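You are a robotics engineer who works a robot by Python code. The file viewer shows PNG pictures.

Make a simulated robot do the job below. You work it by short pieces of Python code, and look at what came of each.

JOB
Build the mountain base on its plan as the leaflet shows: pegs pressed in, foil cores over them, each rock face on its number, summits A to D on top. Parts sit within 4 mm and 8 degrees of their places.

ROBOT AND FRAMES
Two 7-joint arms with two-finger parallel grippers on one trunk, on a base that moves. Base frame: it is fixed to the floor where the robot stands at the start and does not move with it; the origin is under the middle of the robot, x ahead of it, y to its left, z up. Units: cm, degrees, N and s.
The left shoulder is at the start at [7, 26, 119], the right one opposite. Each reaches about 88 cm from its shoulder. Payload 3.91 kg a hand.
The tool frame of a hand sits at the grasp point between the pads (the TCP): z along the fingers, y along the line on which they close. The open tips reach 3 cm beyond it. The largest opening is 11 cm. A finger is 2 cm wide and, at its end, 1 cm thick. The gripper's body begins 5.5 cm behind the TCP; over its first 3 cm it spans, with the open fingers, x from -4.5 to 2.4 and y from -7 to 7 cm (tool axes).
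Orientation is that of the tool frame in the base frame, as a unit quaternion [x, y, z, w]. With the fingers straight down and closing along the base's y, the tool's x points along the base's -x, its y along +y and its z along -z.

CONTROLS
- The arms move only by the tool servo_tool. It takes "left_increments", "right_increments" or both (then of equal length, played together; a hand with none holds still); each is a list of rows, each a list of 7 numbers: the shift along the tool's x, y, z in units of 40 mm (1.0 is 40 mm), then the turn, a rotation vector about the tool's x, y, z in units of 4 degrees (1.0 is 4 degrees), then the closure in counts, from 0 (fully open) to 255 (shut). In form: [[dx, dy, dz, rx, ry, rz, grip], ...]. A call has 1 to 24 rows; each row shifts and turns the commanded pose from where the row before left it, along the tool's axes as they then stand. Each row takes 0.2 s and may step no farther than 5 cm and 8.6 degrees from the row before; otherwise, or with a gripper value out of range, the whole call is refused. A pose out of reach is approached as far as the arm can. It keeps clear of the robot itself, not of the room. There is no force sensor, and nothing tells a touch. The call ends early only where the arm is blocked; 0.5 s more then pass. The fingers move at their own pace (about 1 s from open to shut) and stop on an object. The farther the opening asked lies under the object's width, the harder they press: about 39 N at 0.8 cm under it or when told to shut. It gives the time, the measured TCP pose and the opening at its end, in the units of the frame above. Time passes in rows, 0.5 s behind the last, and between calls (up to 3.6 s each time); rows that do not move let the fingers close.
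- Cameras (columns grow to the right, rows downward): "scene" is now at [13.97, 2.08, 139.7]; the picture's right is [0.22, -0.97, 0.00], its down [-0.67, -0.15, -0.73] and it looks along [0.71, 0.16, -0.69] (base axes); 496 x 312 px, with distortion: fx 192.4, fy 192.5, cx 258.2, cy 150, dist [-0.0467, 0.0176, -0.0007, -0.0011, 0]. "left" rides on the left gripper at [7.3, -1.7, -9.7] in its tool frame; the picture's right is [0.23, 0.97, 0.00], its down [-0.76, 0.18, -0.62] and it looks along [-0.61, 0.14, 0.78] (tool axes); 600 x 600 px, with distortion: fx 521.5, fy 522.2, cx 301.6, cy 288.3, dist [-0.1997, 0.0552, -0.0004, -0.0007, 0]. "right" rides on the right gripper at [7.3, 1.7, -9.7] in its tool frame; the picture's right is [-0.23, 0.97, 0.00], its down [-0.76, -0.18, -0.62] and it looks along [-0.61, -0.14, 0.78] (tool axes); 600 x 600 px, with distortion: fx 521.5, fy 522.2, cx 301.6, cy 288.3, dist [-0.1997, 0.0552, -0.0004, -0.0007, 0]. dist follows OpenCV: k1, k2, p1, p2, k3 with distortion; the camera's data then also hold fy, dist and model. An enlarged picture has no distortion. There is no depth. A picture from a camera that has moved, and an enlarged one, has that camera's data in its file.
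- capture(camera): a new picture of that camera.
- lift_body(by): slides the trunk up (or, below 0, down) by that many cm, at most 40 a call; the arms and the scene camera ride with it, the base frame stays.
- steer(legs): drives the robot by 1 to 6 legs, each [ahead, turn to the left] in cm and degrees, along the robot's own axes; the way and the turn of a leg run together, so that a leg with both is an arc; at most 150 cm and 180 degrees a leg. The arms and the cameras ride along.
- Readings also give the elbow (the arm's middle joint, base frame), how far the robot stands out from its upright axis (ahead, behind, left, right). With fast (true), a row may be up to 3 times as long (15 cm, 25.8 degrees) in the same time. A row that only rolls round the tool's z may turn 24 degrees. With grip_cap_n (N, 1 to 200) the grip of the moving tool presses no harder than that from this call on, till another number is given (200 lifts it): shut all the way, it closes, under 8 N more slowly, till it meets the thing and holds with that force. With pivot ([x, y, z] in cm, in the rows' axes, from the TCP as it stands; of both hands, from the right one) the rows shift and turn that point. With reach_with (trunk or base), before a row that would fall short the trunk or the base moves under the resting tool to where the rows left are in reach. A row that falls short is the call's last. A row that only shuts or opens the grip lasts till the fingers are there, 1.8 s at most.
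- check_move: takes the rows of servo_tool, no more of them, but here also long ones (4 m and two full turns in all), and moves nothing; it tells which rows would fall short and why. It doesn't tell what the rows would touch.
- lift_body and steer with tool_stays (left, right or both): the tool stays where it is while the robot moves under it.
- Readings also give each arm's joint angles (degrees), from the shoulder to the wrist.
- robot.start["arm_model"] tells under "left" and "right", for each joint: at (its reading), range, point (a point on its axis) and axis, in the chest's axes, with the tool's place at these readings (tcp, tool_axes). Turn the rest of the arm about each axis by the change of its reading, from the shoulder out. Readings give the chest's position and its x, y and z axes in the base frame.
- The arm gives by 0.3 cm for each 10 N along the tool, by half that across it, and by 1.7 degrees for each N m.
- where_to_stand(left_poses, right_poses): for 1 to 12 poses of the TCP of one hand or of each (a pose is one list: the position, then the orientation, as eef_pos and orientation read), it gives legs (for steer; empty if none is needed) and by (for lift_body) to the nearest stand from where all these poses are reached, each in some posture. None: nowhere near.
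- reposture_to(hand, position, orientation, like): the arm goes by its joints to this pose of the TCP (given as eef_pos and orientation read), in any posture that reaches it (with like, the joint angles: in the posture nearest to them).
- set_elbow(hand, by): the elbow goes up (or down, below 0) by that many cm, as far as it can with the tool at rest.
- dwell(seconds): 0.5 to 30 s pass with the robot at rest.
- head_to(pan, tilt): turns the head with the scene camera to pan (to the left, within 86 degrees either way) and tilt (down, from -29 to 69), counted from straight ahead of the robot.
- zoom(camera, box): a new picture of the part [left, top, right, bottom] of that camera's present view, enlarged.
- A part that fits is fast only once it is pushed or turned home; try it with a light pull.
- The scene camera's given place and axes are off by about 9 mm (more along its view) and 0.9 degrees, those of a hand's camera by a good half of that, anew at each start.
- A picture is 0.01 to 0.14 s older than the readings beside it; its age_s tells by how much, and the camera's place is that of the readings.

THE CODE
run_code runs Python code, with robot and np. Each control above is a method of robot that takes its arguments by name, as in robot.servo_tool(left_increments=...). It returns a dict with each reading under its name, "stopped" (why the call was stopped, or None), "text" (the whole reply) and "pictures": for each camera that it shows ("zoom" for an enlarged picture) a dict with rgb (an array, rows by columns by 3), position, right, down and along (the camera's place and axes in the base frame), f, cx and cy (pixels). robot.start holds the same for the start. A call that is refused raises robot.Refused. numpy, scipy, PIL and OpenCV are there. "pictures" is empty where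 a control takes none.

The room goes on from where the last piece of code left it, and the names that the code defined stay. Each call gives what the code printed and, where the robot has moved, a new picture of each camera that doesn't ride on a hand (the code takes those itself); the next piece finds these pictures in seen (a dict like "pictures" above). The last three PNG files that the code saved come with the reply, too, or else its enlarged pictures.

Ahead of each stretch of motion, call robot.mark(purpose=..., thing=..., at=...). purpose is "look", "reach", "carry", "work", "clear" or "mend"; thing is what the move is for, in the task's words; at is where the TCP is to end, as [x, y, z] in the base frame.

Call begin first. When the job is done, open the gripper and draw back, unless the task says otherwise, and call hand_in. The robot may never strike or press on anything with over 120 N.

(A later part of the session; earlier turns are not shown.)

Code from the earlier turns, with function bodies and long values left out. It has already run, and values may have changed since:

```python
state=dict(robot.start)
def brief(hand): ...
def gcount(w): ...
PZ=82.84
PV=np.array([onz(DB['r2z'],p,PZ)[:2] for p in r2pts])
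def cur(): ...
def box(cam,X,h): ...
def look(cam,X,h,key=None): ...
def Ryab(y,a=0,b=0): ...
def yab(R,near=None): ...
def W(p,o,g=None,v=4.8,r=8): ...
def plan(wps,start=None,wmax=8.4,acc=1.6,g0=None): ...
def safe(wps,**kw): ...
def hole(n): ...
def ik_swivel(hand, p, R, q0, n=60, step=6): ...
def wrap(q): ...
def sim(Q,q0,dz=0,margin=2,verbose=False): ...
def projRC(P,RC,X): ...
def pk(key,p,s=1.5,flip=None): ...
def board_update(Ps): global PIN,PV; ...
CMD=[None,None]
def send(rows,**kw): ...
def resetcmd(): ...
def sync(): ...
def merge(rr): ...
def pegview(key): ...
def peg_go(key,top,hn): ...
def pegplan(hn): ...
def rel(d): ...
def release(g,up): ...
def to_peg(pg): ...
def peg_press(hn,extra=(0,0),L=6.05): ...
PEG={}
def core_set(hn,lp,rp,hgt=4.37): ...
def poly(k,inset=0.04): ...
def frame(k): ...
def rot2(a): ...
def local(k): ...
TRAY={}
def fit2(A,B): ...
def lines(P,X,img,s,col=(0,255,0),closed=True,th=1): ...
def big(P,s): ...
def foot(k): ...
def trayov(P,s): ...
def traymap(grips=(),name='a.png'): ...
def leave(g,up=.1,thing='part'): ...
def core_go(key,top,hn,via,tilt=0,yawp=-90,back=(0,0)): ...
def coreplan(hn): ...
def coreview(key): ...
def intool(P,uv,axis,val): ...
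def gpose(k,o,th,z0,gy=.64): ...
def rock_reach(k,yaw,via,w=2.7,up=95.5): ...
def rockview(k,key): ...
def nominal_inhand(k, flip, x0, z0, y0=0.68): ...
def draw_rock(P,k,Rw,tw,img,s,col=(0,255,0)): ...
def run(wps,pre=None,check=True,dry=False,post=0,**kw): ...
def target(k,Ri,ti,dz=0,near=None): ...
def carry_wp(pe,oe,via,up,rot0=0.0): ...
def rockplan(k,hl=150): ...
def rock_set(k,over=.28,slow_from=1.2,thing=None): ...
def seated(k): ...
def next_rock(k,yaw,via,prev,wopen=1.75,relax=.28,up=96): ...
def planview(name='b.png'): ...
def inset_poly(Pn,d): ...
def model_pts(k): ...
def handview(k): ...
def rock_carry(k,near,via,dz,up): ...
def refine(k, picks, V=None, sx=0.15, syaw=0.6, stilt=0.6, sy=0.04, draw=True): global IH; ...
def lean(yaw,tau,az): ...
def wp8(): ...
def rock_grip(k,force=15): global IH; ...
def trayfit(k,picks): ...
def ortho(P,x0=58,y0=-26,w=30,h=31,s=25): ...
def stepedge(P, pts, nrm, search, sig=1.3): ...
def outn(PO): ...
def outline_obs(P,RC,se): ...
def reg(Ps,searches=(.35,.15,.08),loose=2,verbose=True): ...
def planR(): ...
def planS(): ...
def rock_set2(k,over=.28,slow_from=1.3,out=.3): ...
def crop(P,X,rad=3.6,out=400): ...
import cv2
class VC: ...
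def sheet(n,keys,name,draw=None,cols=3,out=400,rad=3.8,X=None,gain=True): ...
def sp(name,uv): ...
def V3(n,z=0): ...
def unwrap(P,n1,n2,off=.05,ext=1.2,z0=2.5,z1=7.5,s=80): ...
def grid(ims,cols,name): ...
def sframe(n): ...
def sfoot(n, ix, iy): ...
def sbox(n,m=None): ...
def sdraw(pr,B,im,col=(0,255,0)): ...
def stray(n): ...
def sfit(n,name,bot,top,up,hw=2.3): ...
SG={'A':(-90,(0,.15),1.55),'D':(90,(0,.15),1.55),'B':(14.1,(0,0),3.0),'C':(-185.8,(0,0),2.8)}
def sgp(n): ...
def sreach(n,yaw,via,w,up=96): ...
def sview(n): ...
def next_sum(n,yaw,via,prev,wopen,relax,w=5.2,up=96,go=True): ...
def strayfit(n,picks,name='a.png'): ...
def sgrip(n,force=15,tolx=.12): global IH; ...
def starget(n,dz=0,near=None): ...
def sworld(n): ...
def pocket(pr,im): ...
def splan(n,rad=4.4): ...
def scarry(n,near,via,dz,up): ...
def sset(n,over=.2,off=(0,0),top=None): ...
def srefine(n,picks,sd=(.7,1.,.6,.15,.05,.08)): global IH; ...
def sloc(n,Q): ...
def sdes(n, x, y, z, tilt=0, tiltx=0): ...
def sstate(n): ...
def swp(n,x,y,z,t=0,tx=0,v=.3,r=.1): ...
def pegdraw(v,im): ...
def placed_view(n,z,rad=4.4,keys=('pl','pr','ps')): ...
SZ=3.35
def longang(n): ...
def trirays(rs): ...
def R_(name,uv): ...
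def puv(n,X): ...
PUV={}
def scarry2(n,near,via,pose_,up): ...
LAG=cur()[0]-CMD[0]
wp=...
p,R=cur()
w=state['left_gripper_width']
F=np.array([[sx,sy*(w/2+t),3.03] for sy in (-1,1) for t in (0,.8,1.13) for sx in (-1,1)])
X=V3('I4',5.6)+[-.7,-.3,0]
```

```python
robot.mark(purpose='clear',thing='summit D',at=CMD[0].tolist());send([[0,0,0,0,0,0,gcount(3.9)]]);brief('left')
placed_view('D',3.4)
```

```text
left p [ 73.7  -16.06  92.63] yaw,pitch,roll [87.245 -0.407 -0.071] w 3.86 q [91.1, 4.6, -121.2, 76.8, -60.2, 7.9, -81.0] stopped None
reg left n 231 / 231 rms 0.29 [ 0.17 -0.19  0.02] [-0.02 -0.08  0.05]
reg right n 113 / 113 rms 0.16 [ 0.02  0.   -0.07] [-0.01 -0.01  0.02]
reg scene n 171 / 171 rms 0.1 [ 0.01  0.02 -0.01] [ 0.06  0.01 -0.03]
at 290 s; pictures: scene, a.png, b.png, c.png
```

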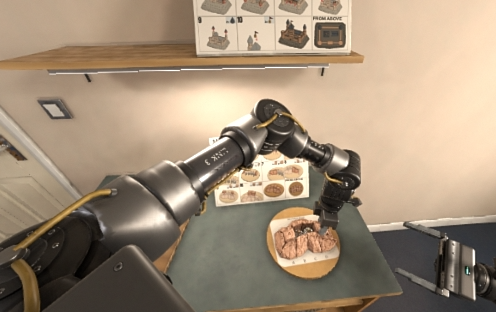

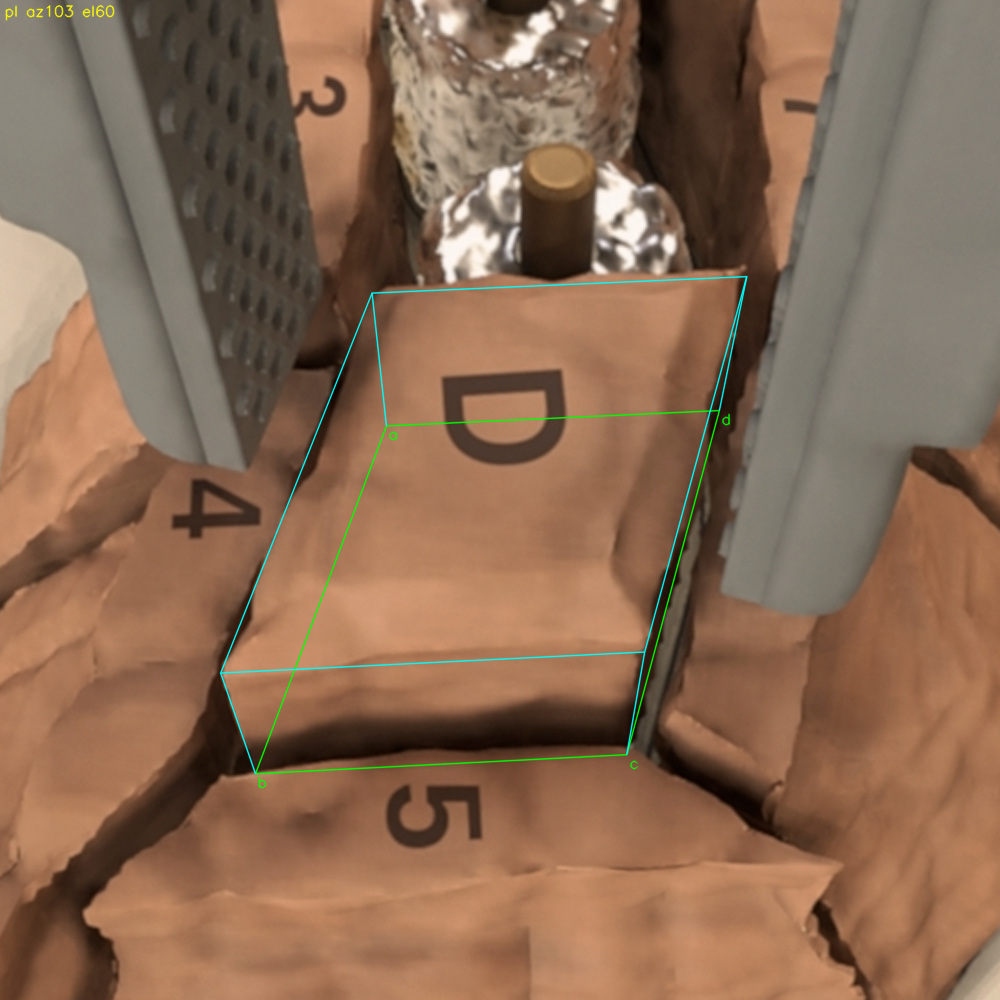

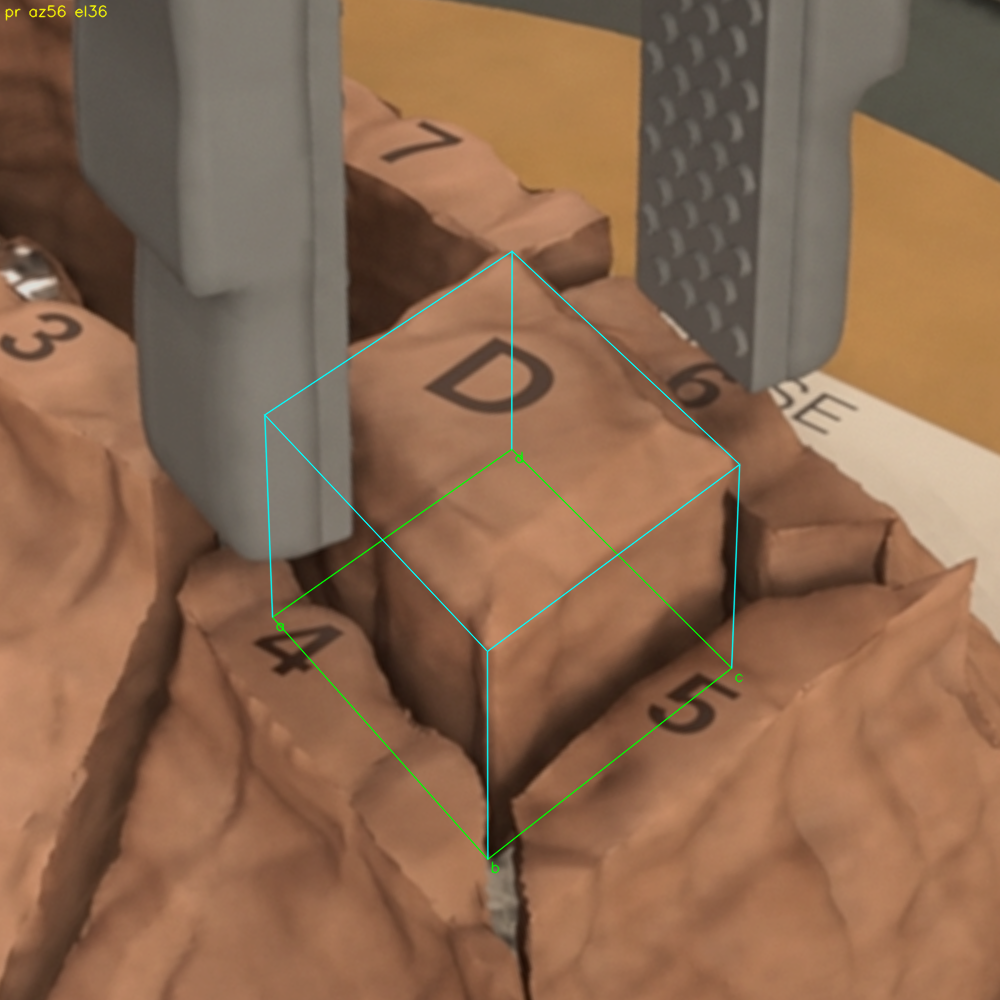

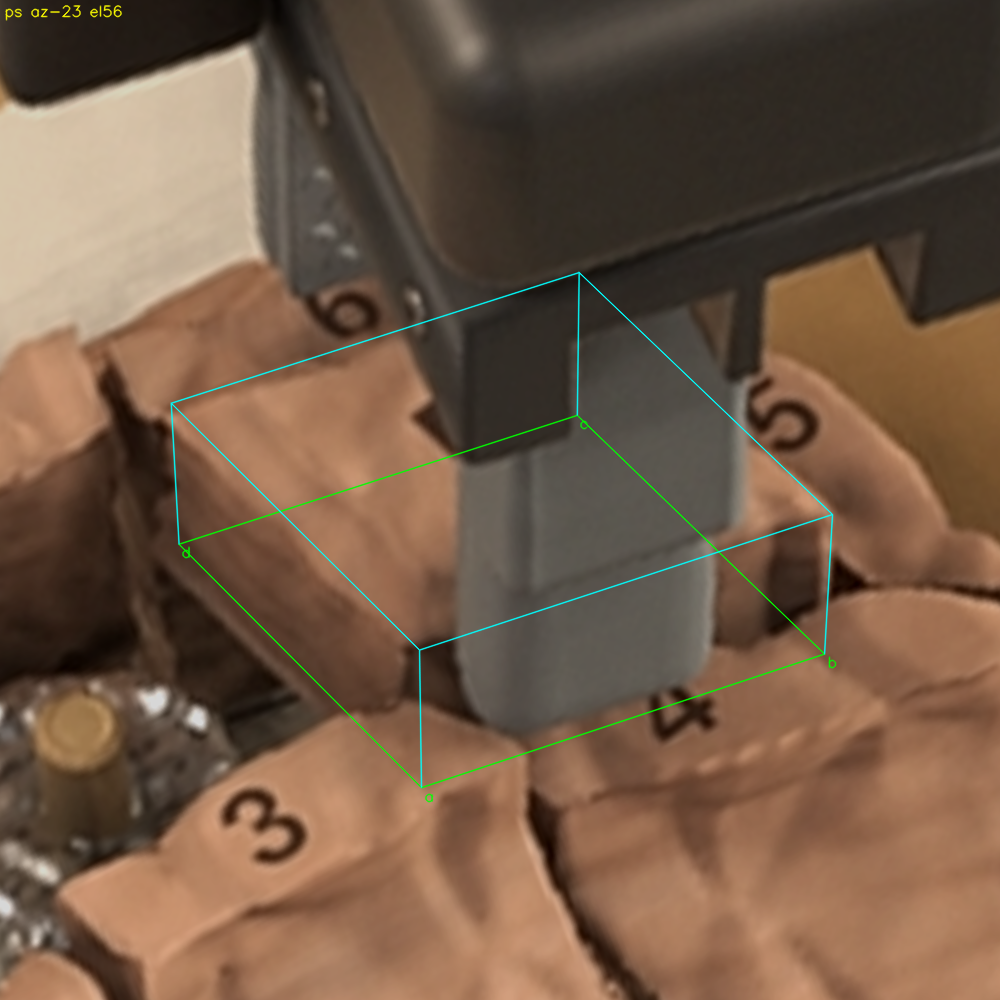

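```python
SZ=3.4
SG['B']=(longang('B'),(0,0),2.75);SG['C']=(longang('C')-180,(0,0),2.6)
def reach_sum(n,yaw,via,w=4.9,up=96,lift=2.0):
    wp,g=sreach(n,yaw,via,w,up);wp.insert(0,W(rel([0,0,lift]),yab(CMD[1]),v=1.5,r=.5))
    if run(wp,dry=True):
        robot.mark(purpose='reach',thing='summit '+n,at=g.tolist());run(wp);sync();sview(n);return True
def mview(done,todo):
    reg(planS());reg(planR());c=np.r_[PV.mean(0),PZ+4];look('scene',c,26,'sM');look('right',c,125,'rM')
    def dr(v,im):
        for n in done: o,th=sframe(n);sdraw(v.proj,np.c_[sbox(n)[:,:2]@rot2(th).T+o,sbox(n)[:,2]+PZ+SZ],im)
        t=np.linspace(0,2*np.pi,40)
        for m in todo:
            q=v.proj(hole(m)+PEG[m]+np.c_[.4*np.cos(t),.4*np.sin(t),-.1+0*t]);cv2.polylines(im,[(q*16).astype(np.int32)],True,(0,255,0),1,cv2.LINE_AA,4)
    sheet('A',['sM'],'b.png',dr,1,1200,9.5,c);sheet('A',['rM'],'c.png',dr,1,1200,8,c)
if reach_sum('B',TRAY['B'][1]+SG['B'][0]-360,[(73,18,96),(68,38,95.5)]): mview('AD','BC')
```

```text
18 rows: 8.4 every row is in reach
18 rows 8.4 left p [59.35 43.78 88.18] yaw,pitch,roll [130.61    0.208  -0.096] w 4.96 q [86.0, 106.0, -131.5, 122.4, -48.7, -21.4, -103.9] stopped None
meas-cmd [-0.16 -0.09 -0.06] [-0.03 -0.26  0.1 ]
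reg scene n 186 / 186 rms 0.1 [ 0.02  0.01 -0.01] [ 0.07  0.01 -0.02]
reg right n 119 / 119 rms 0.16 [ 0.05  0.   -0.1 ] [ 0.   -0.02  0.05]
at 294 s; pictures: scene, a.png, b.png, c.png
```

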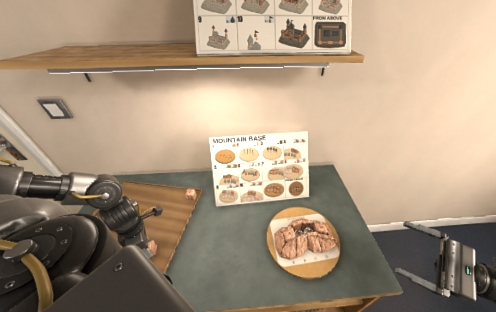

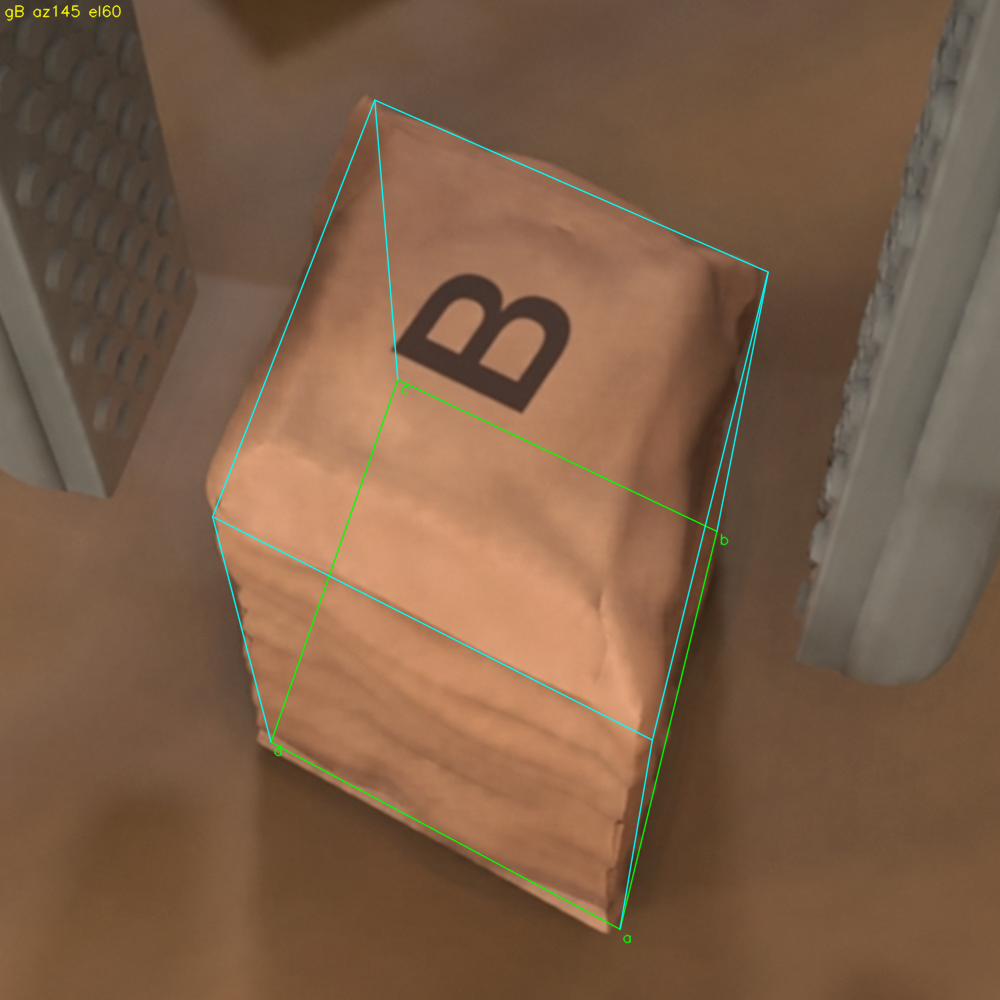

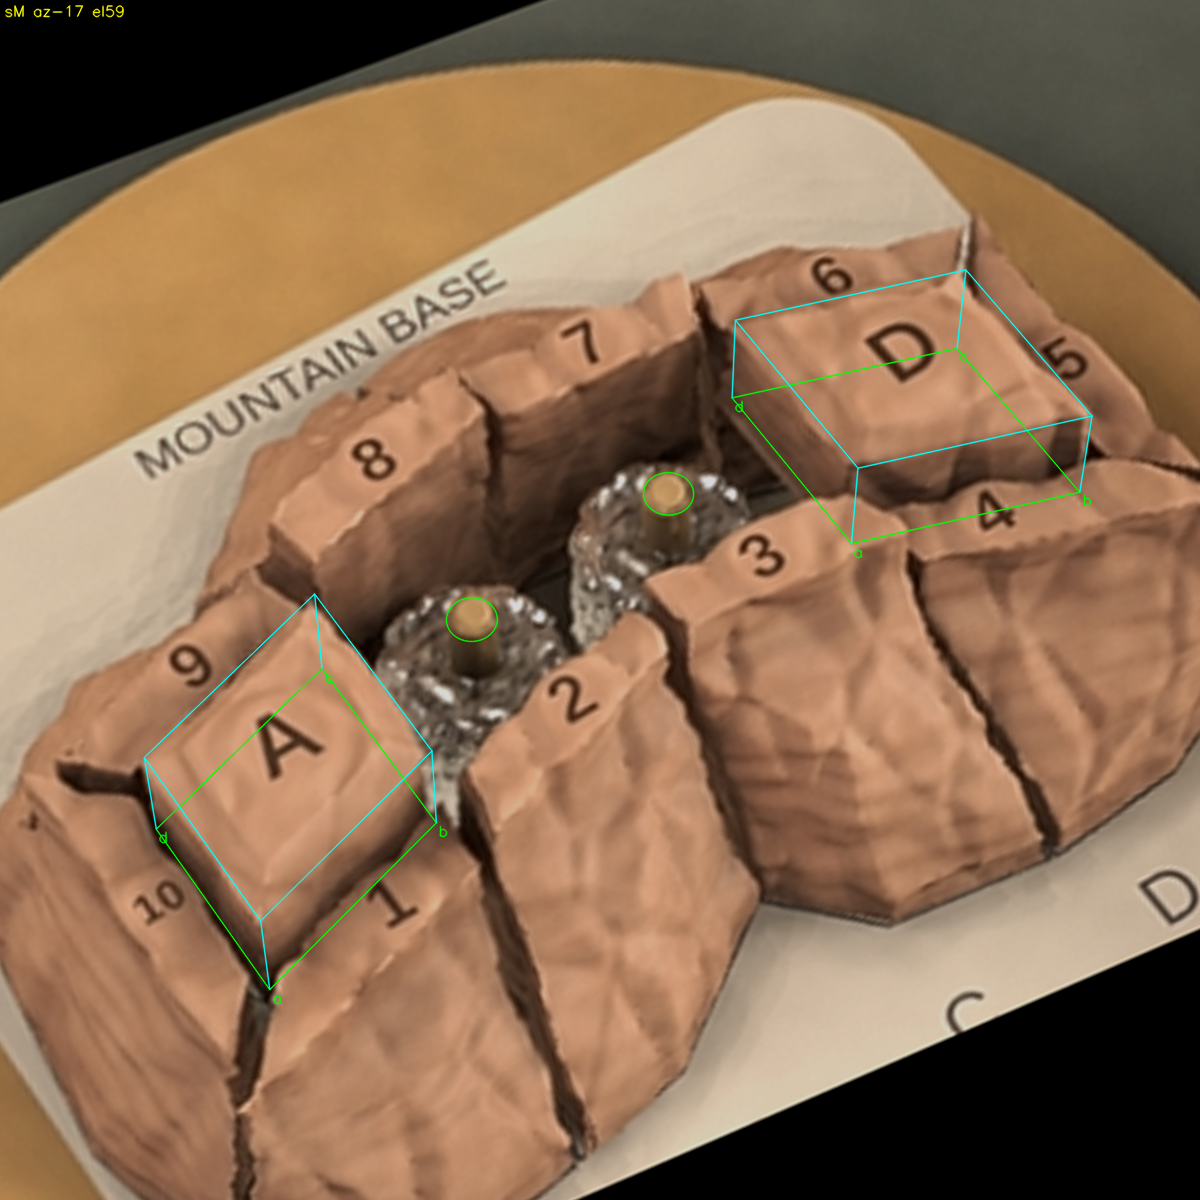

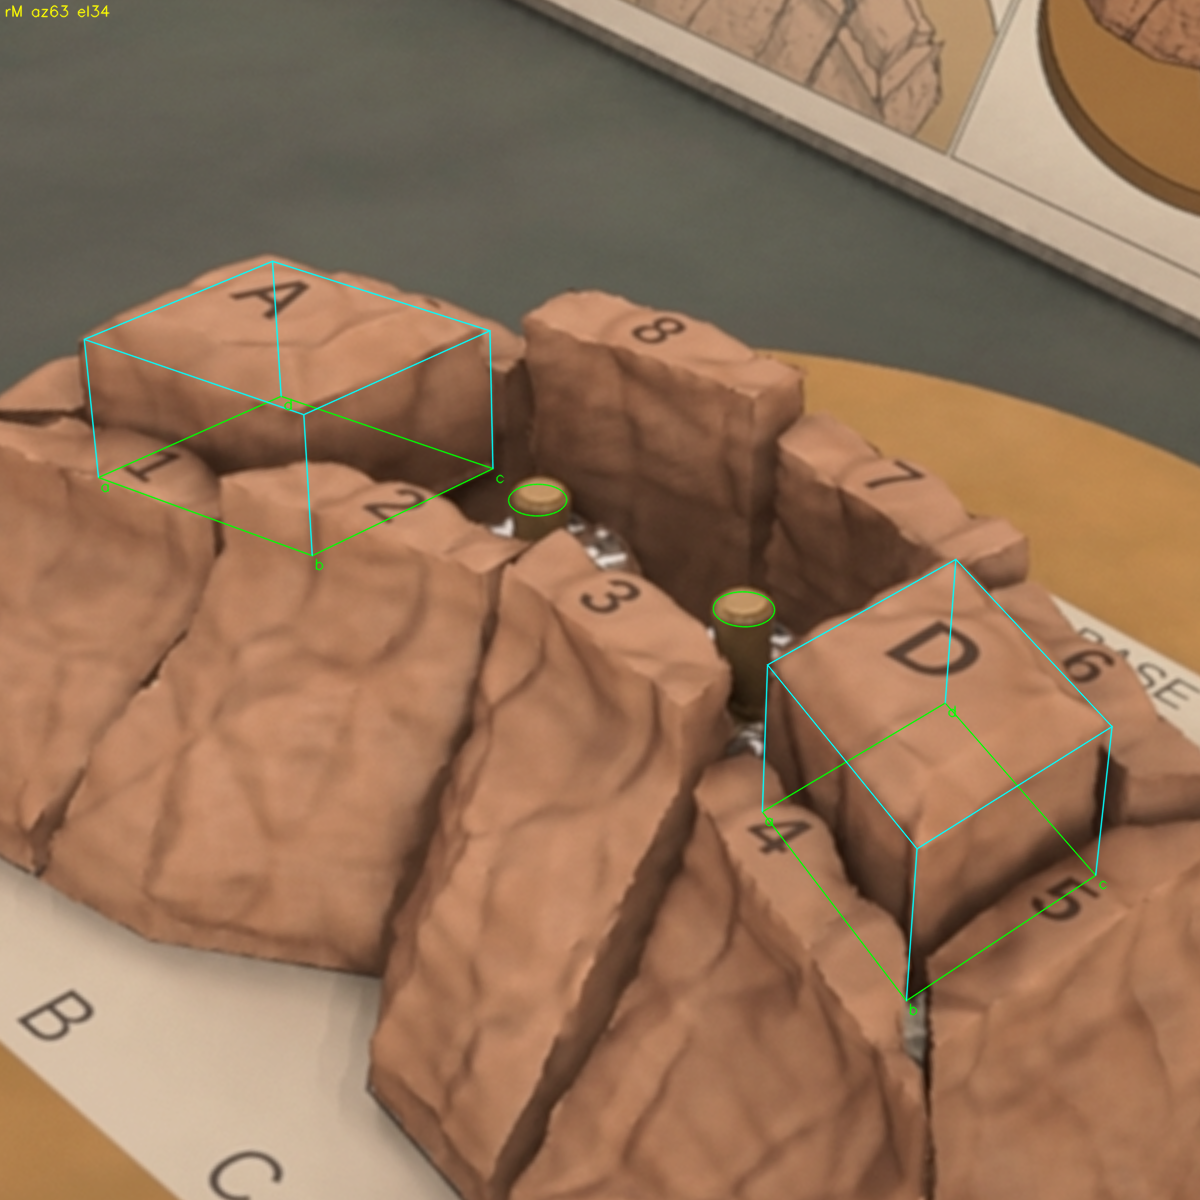

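```python
strayfit('B',[('d',(265,740)),('a',(611,926)),('D',(210,512)),('A',(644,731)),('C',(368,98)),('B',(765,272))])
sgrip('B',tolx=.3)
scarry2('B',-59,[(68,38),(73,16)],(-.03,-.15,7.2,4),98.0)
```

```text
B moved [-0.04 -0.02 -0.13] [ 0.01 -0.01  0.02 -0.   -0.03  0.    0.01  0.04  0.02 -0.01 -0.02 -0.02]
offset tool [ 0.02 -0.14 -0.06] yaw -0.2
left p [59.42 43.82 88.2 ] yaw,pitch,roll [130.61    0.256   0.008] w 3.38 q [86.0, 106.2, -131.2, 122.4, -49.1, -21.3, -103.9] stopped None
ti [0.02 0.   5.72]
[72.168 -8.318 96.713] [-59.327  -4.     -0.004]
24 rows: 8.4 every row is in reach
24 rows 8.4 left p [72.15 -8.28 96.75] yaw,pitch,roll [-59.477  -0.369  -3.88 ] w 3.38 q [91.7, 21.3, -110.2, 97.7, -67.3, 1.5, 134.2] stopped None
meas-cmd [-0.01 -0.01  0.05] [-0.35 -0.26 -0.14]
reg left n 202 / 202 rms 0.34 [ 0.01 -0.04 -0.01] [-0.01 -0.05 -0.  ]
reg right n 120 / 120 rms 0.15 [ 0.05  0.08 -0.11] [ 0.02  0.02 -0.02]
reg scene n 151 / 151 rms 0.11 [ 0.02  0.01 -0.01] [ 0.06  0.01 -0.03]
summit - place [-0.13 -0.14  3.85] rot [-2.38  3.15 -0.17] lag [-0.01 -0.05  0.01]
state x,y,z [ 0.06 -0.19  7.25] tilt 3.9 tiltx -0.4 yaw -0.2
raw lag [-0.01  0.05 -0.  ]
at 301 s; pictures: scene, a.png, b.png, c.png
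```

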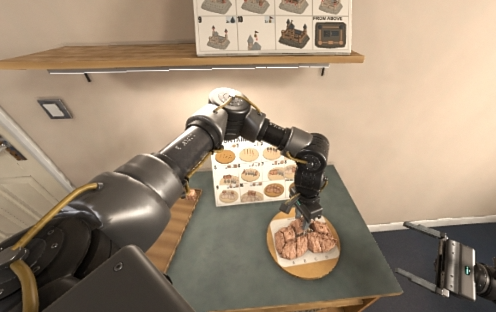

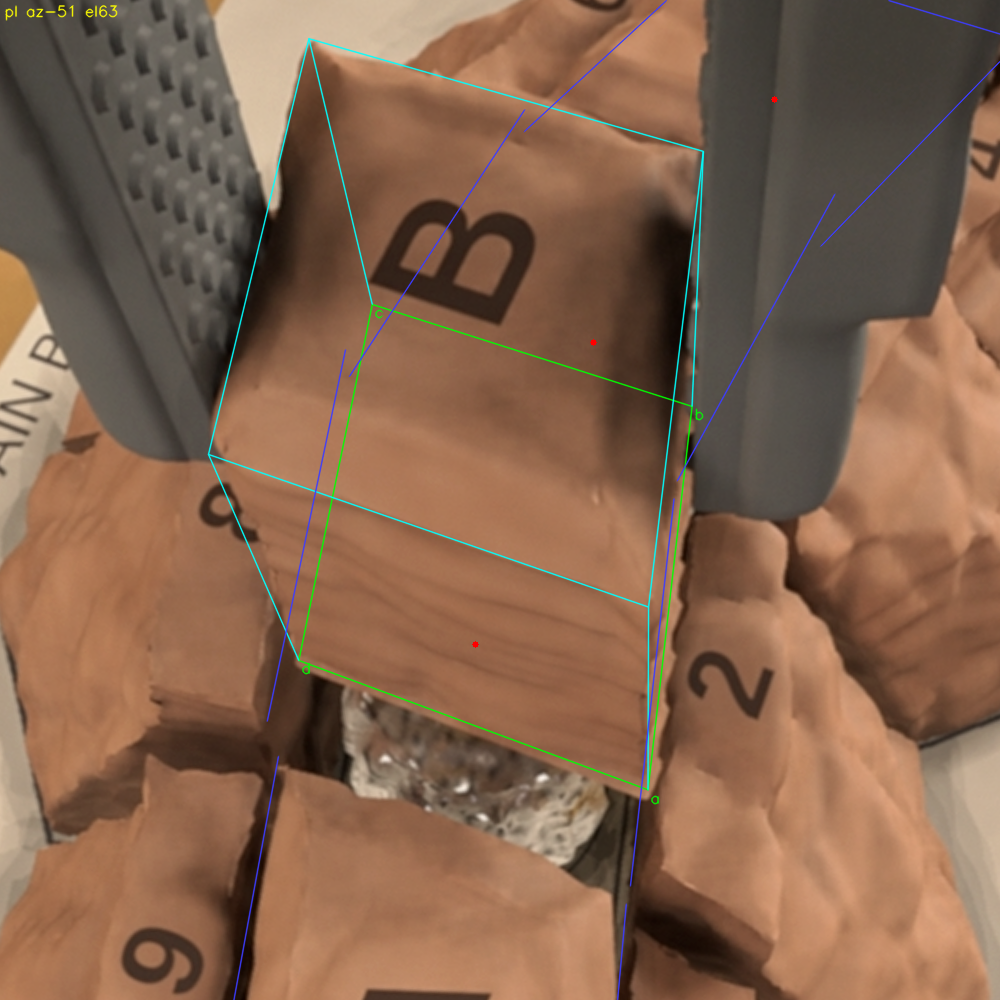

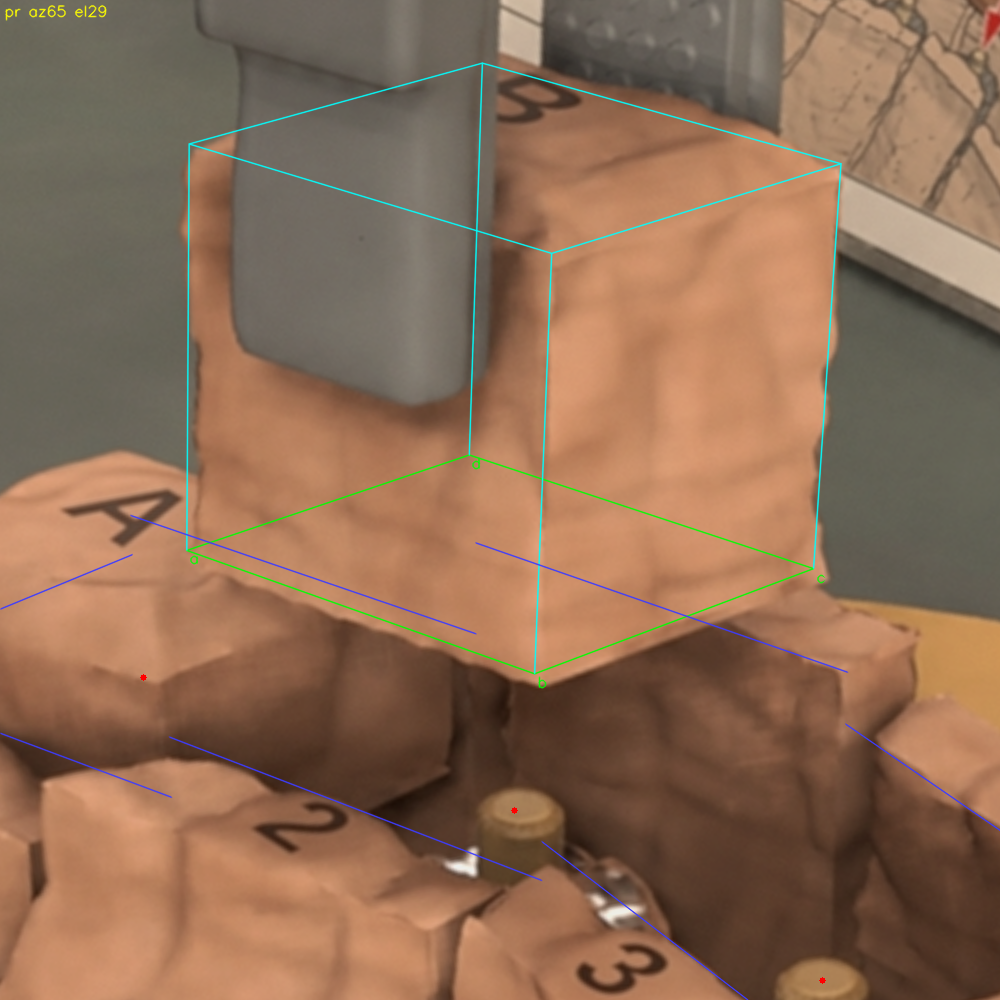

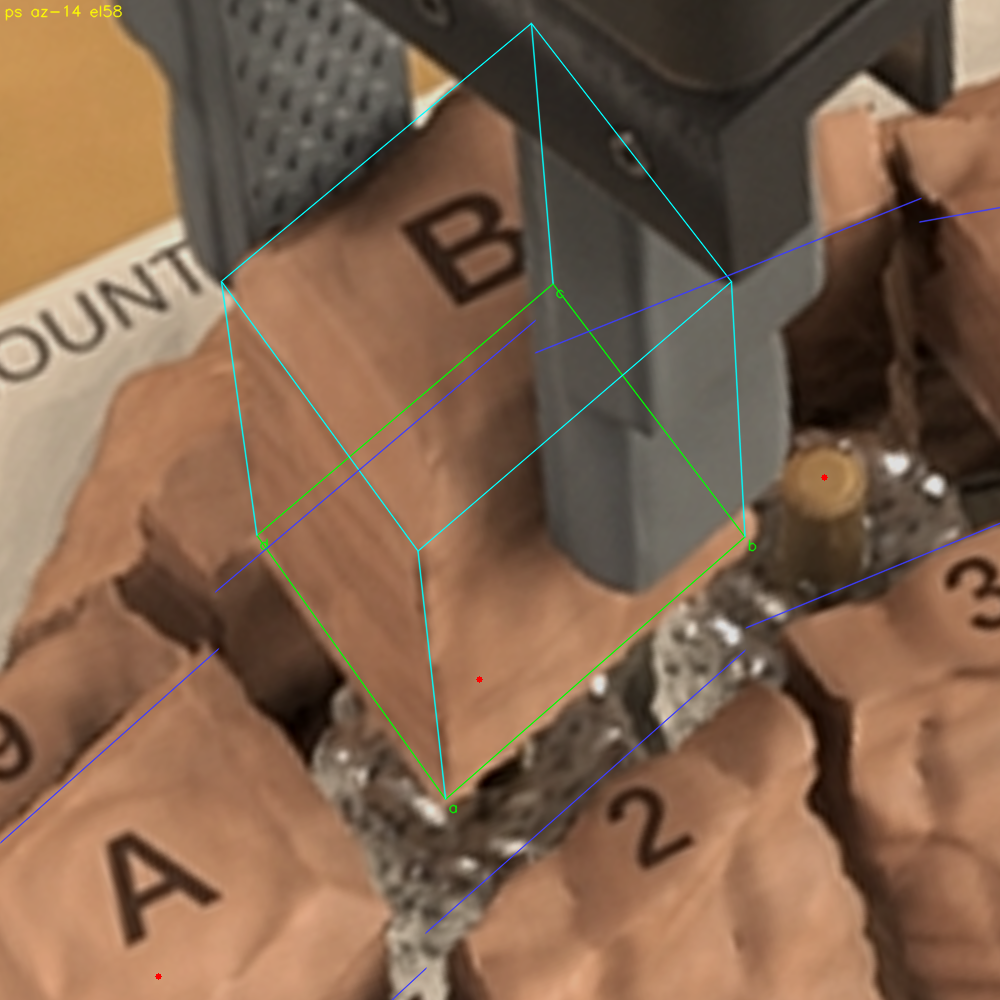

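```python
srefine('B',[('d','a.png',(299,663)),('a','a.png',(648,792)),('D','a.png',(210,456)),('C','a.png',(309,43)),('B','a.png',(703,153)),
 ('a','b.png',(188,555)),('b','b.png',(537,680)),('c','b.png',(820,574)),('A','b.png',(190,147)),('B','b.png',(551,257)),('C','b.png',(841,168)),
 ('a','c.png',(445,801)),('b','c.png',(750,535)),('d','c.png',(256,539)),('D','c.png',(224,284)),('A','c.png',(418,552))],sd=(.7,1.,.6,.15,.08,.08))
sstate('B');LAG=cur()[0]-CMD[0];print(LAG)
def rawlag(): return np.array(state['left_eef_pos'])-CMD[0]
L0=rawlag()[2]
def free(th=.2): d=rawlag()[2]-L0;print('  load lag',round(d,2));return d<th
wp=[swp('B',-.02,-.2,6.4,4,v=.5),swp('B',-.02,-.2,5.85,4,v=.3,r=.03),swp('B',0,.1,5.76,3,v=.16,r=.03),swp('B',0,.1,5.15,0,v=.22)]
if run(wp,dry=True):
    robot.mark(purpose='carry',thing='summit B',at=sdes('B',0,0,SZ)[0].tolist());run(wp)
    if free():
        run([swp('B',.03,.05,4.7,0,v=.3),swp('B',.03,.05,4.12,0,v=.25)])
        if free(): run([swp('B',-.03,0,SZ+.2,0,v=.3),swp('B',-.03,0,SZ-.15,0,v=.2)]);free()
    splan('B');sstate('B')
```

```text
refine rot [ 0.03 -0.1  -0.02] shift [-0.01  0.    0.04] res [ 0.01 -0.02 -0.01 -0.02 -0.   -0.    0.   -0.02 -0.    0.   -0.    0.   -0.01 -0.02 -0.05 -0.01 -0.    0.01  0.01  0.    0.   -0.    0.02 -0.01 -0.04  0.03
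  0.02 -0.02 -0.02 -0.01  0.    0.01]
state x,y,z [ 0.07 -0.19  7.21] tilt 4.0 tiltx -0.5 yaw -0.1
[-0.012 -0.053  0.008]
8 rows: 8.4 every row is in reach
8 rows 8.4 left p [72.11 -8.46 94.81] yaw,pitch,roll [-59.489   0.227   0.398] w 3.38 q [90.1, 18.4, -111.9, 96.3, -68.6, -2.3, 135.7] stopped None
  load lag 0.1
4 rows 8.4 left p [71.94 -8.45 93.67] yaw,pitch,roll [-59.589   0.171   0.298] w 3.38 q [88.9, 18.0, -112.3, 95.3, -67.9, -3.2, 135.1] stopped None
  load lag -0.01
4 rows 8.4 left p [71.96 -8.38 93.03] yaw,pitch,roll [-59.589   0.313   0.085] w 3.38 q [88.1, 17.9, -112.5, 94.7, -67.5, -3.7, 134.6] stopped None
  load lag 0.22
reg left n 192 / 192 rms 0.32 [-0.01 -0.27 -0.  ] [-0.08 -0.04  0.02]
reg right n 121 / 121 rms 0.15 [ 0.05  0.09 -0.09] [0.09 0.   0.01]
reg scene n 132 / 132 rms 0.1 [ 0.02  0.01 -0.  ] [ 0.05  0.   -0.03]
summit - place [-0.05  0.04  0.01] rot [ 0.2  -0.25 -0.16] lag [-0.08 -0.05  0.17]
state x,y,z [-0.07 -0.02  3.41] tilt -0.3 tiltx 0.0 yaw -0.2
at 305 s; pictures: scene, a.png, b.png, c.png
```

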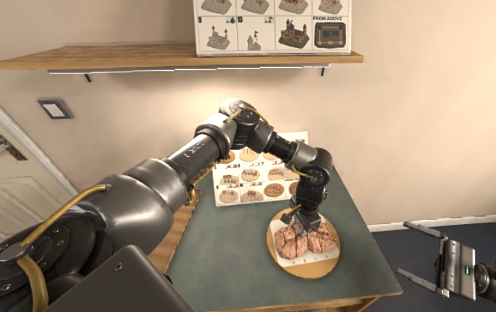

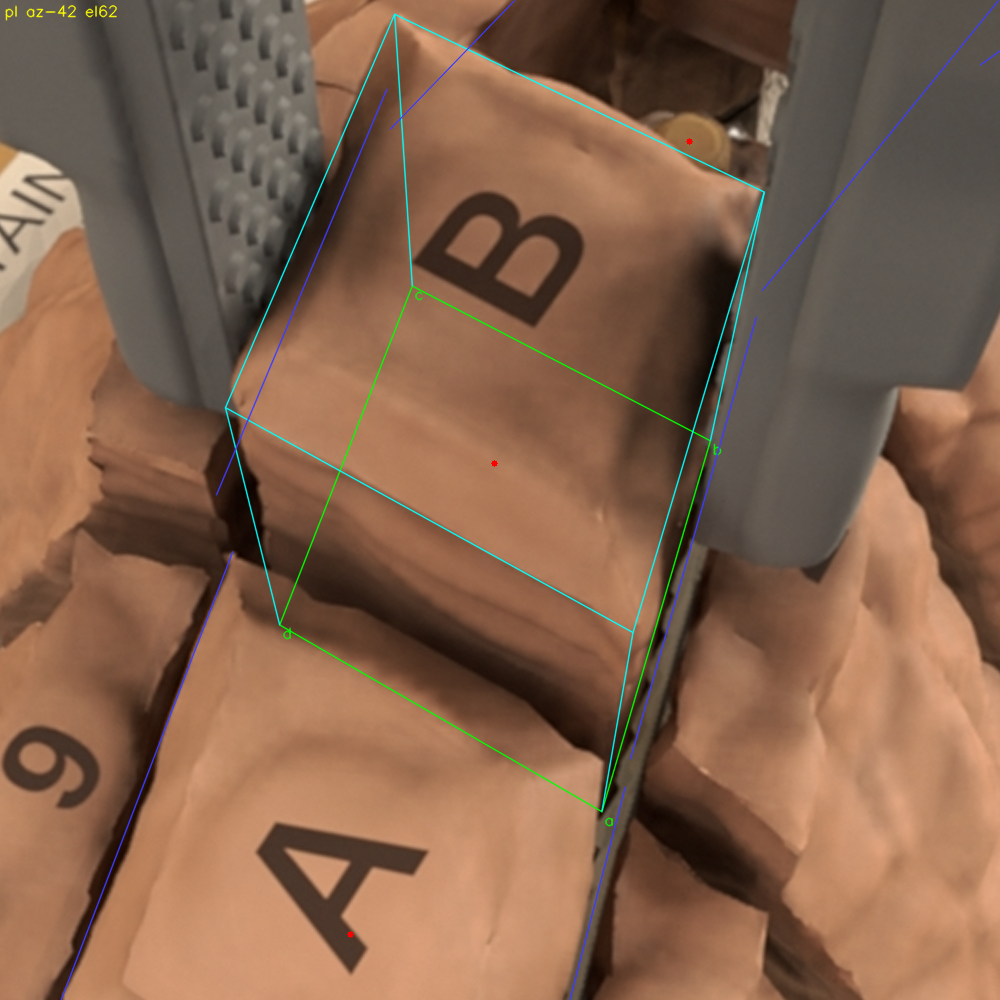

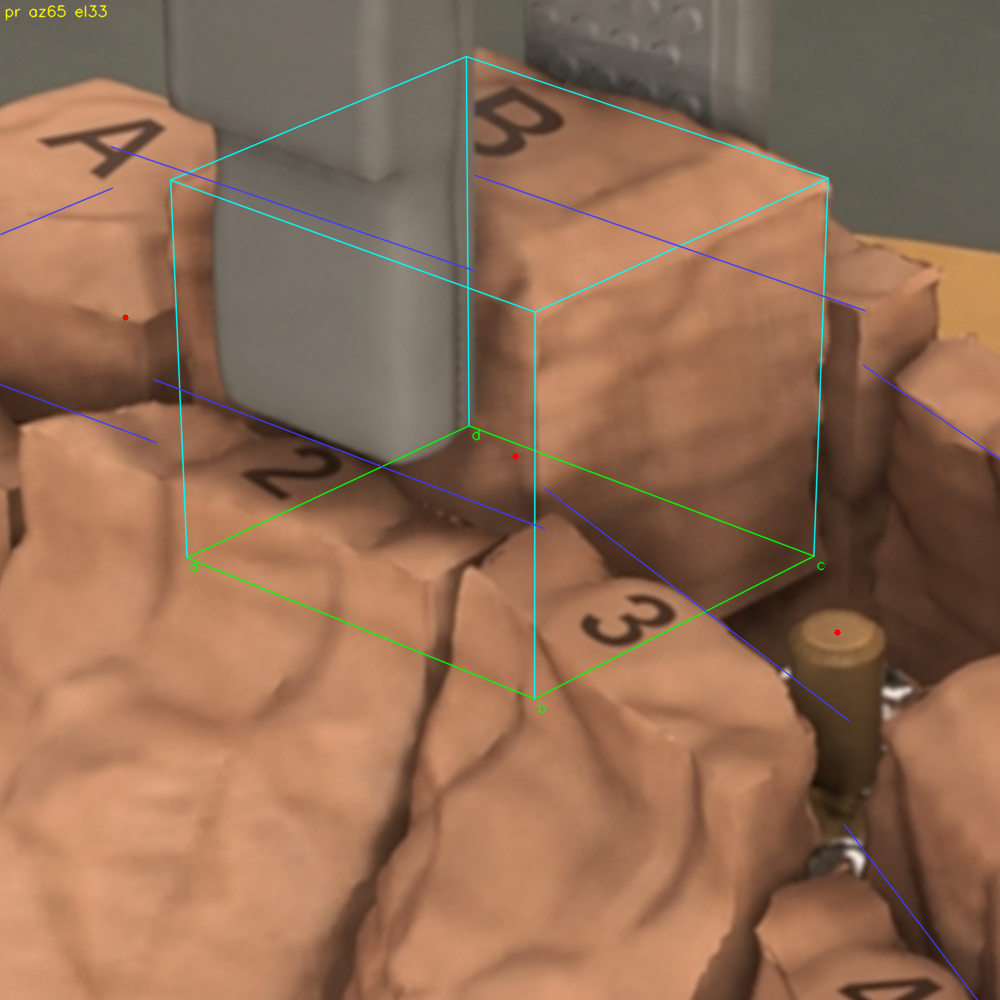

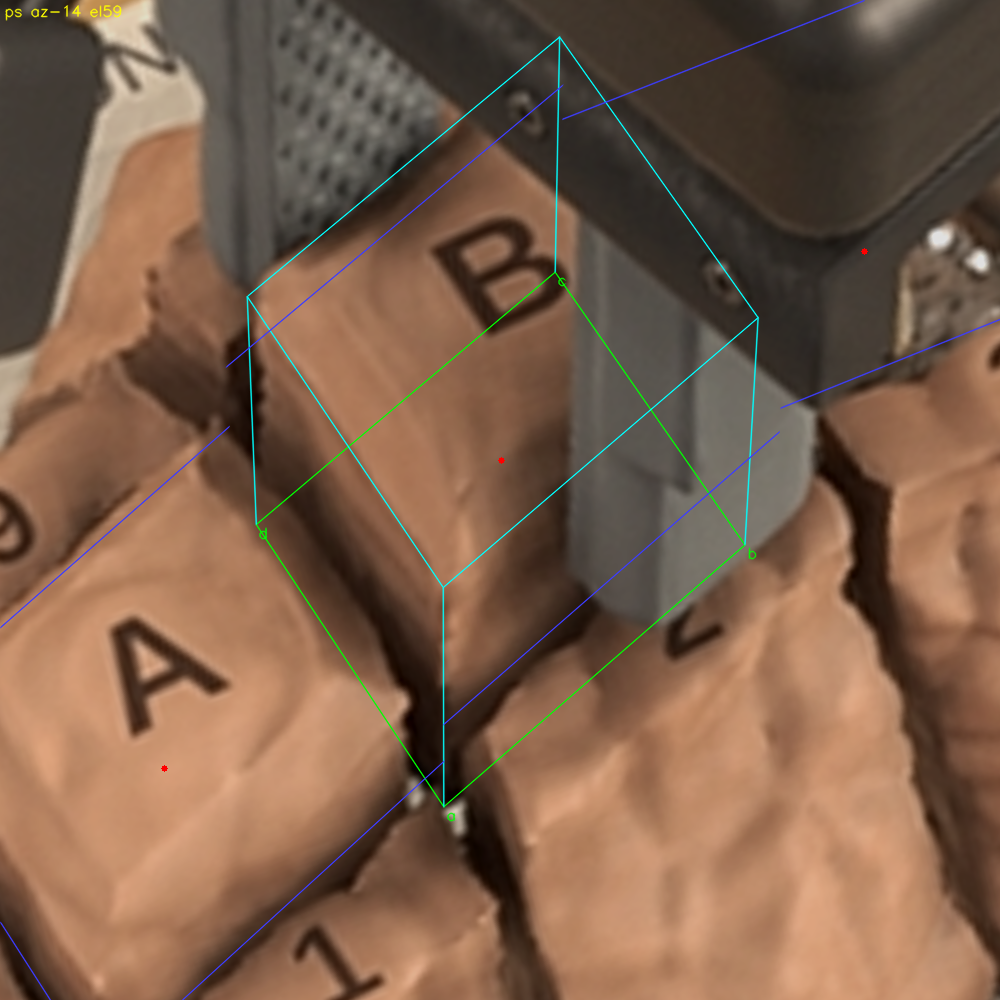

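```python
yawC=TRAY['C'][1]+SG['C'][0];print(yawC)
wp,g=sreach('C',yawC,[(77,16,96.5)],4.9,97)
if run(wp,dry=True):
    leave(gcount(4.1),.15,'summit B')
    if reach_sum('C',yawC,[(77,16,96.5)],up=97,lift=2.2): mview('ABD','C')
```

```text
-85.49738870571282
14 rows: 8.4 every row is in reach
15 rows: 8.4 every row is in reach
15 rows 8.4 left p [85.1  38.85 88.17] yaw,pitch,roll [-85.704   0.072   0.246] w 4.88 q [85.9, 71.7, -123.4, 79.9, -52.8, 4.6, 42.3] stopped None
meas-cmd [-0.08 -0.05  0.1 ] [ 0.1  -0.21 -0.13]
reg scene n 186 / 186 rms 0.1 [ 0.01  0.02 -0.01] [ 0.07  0.01 -0.04]
reg right n 121 / 121 rms 0.16 [ 0.01  0.02 -0.17] [ 0.11 -0.01  0.02]
at 309 s; pictures: scene, a.png, b.png, c.png
```

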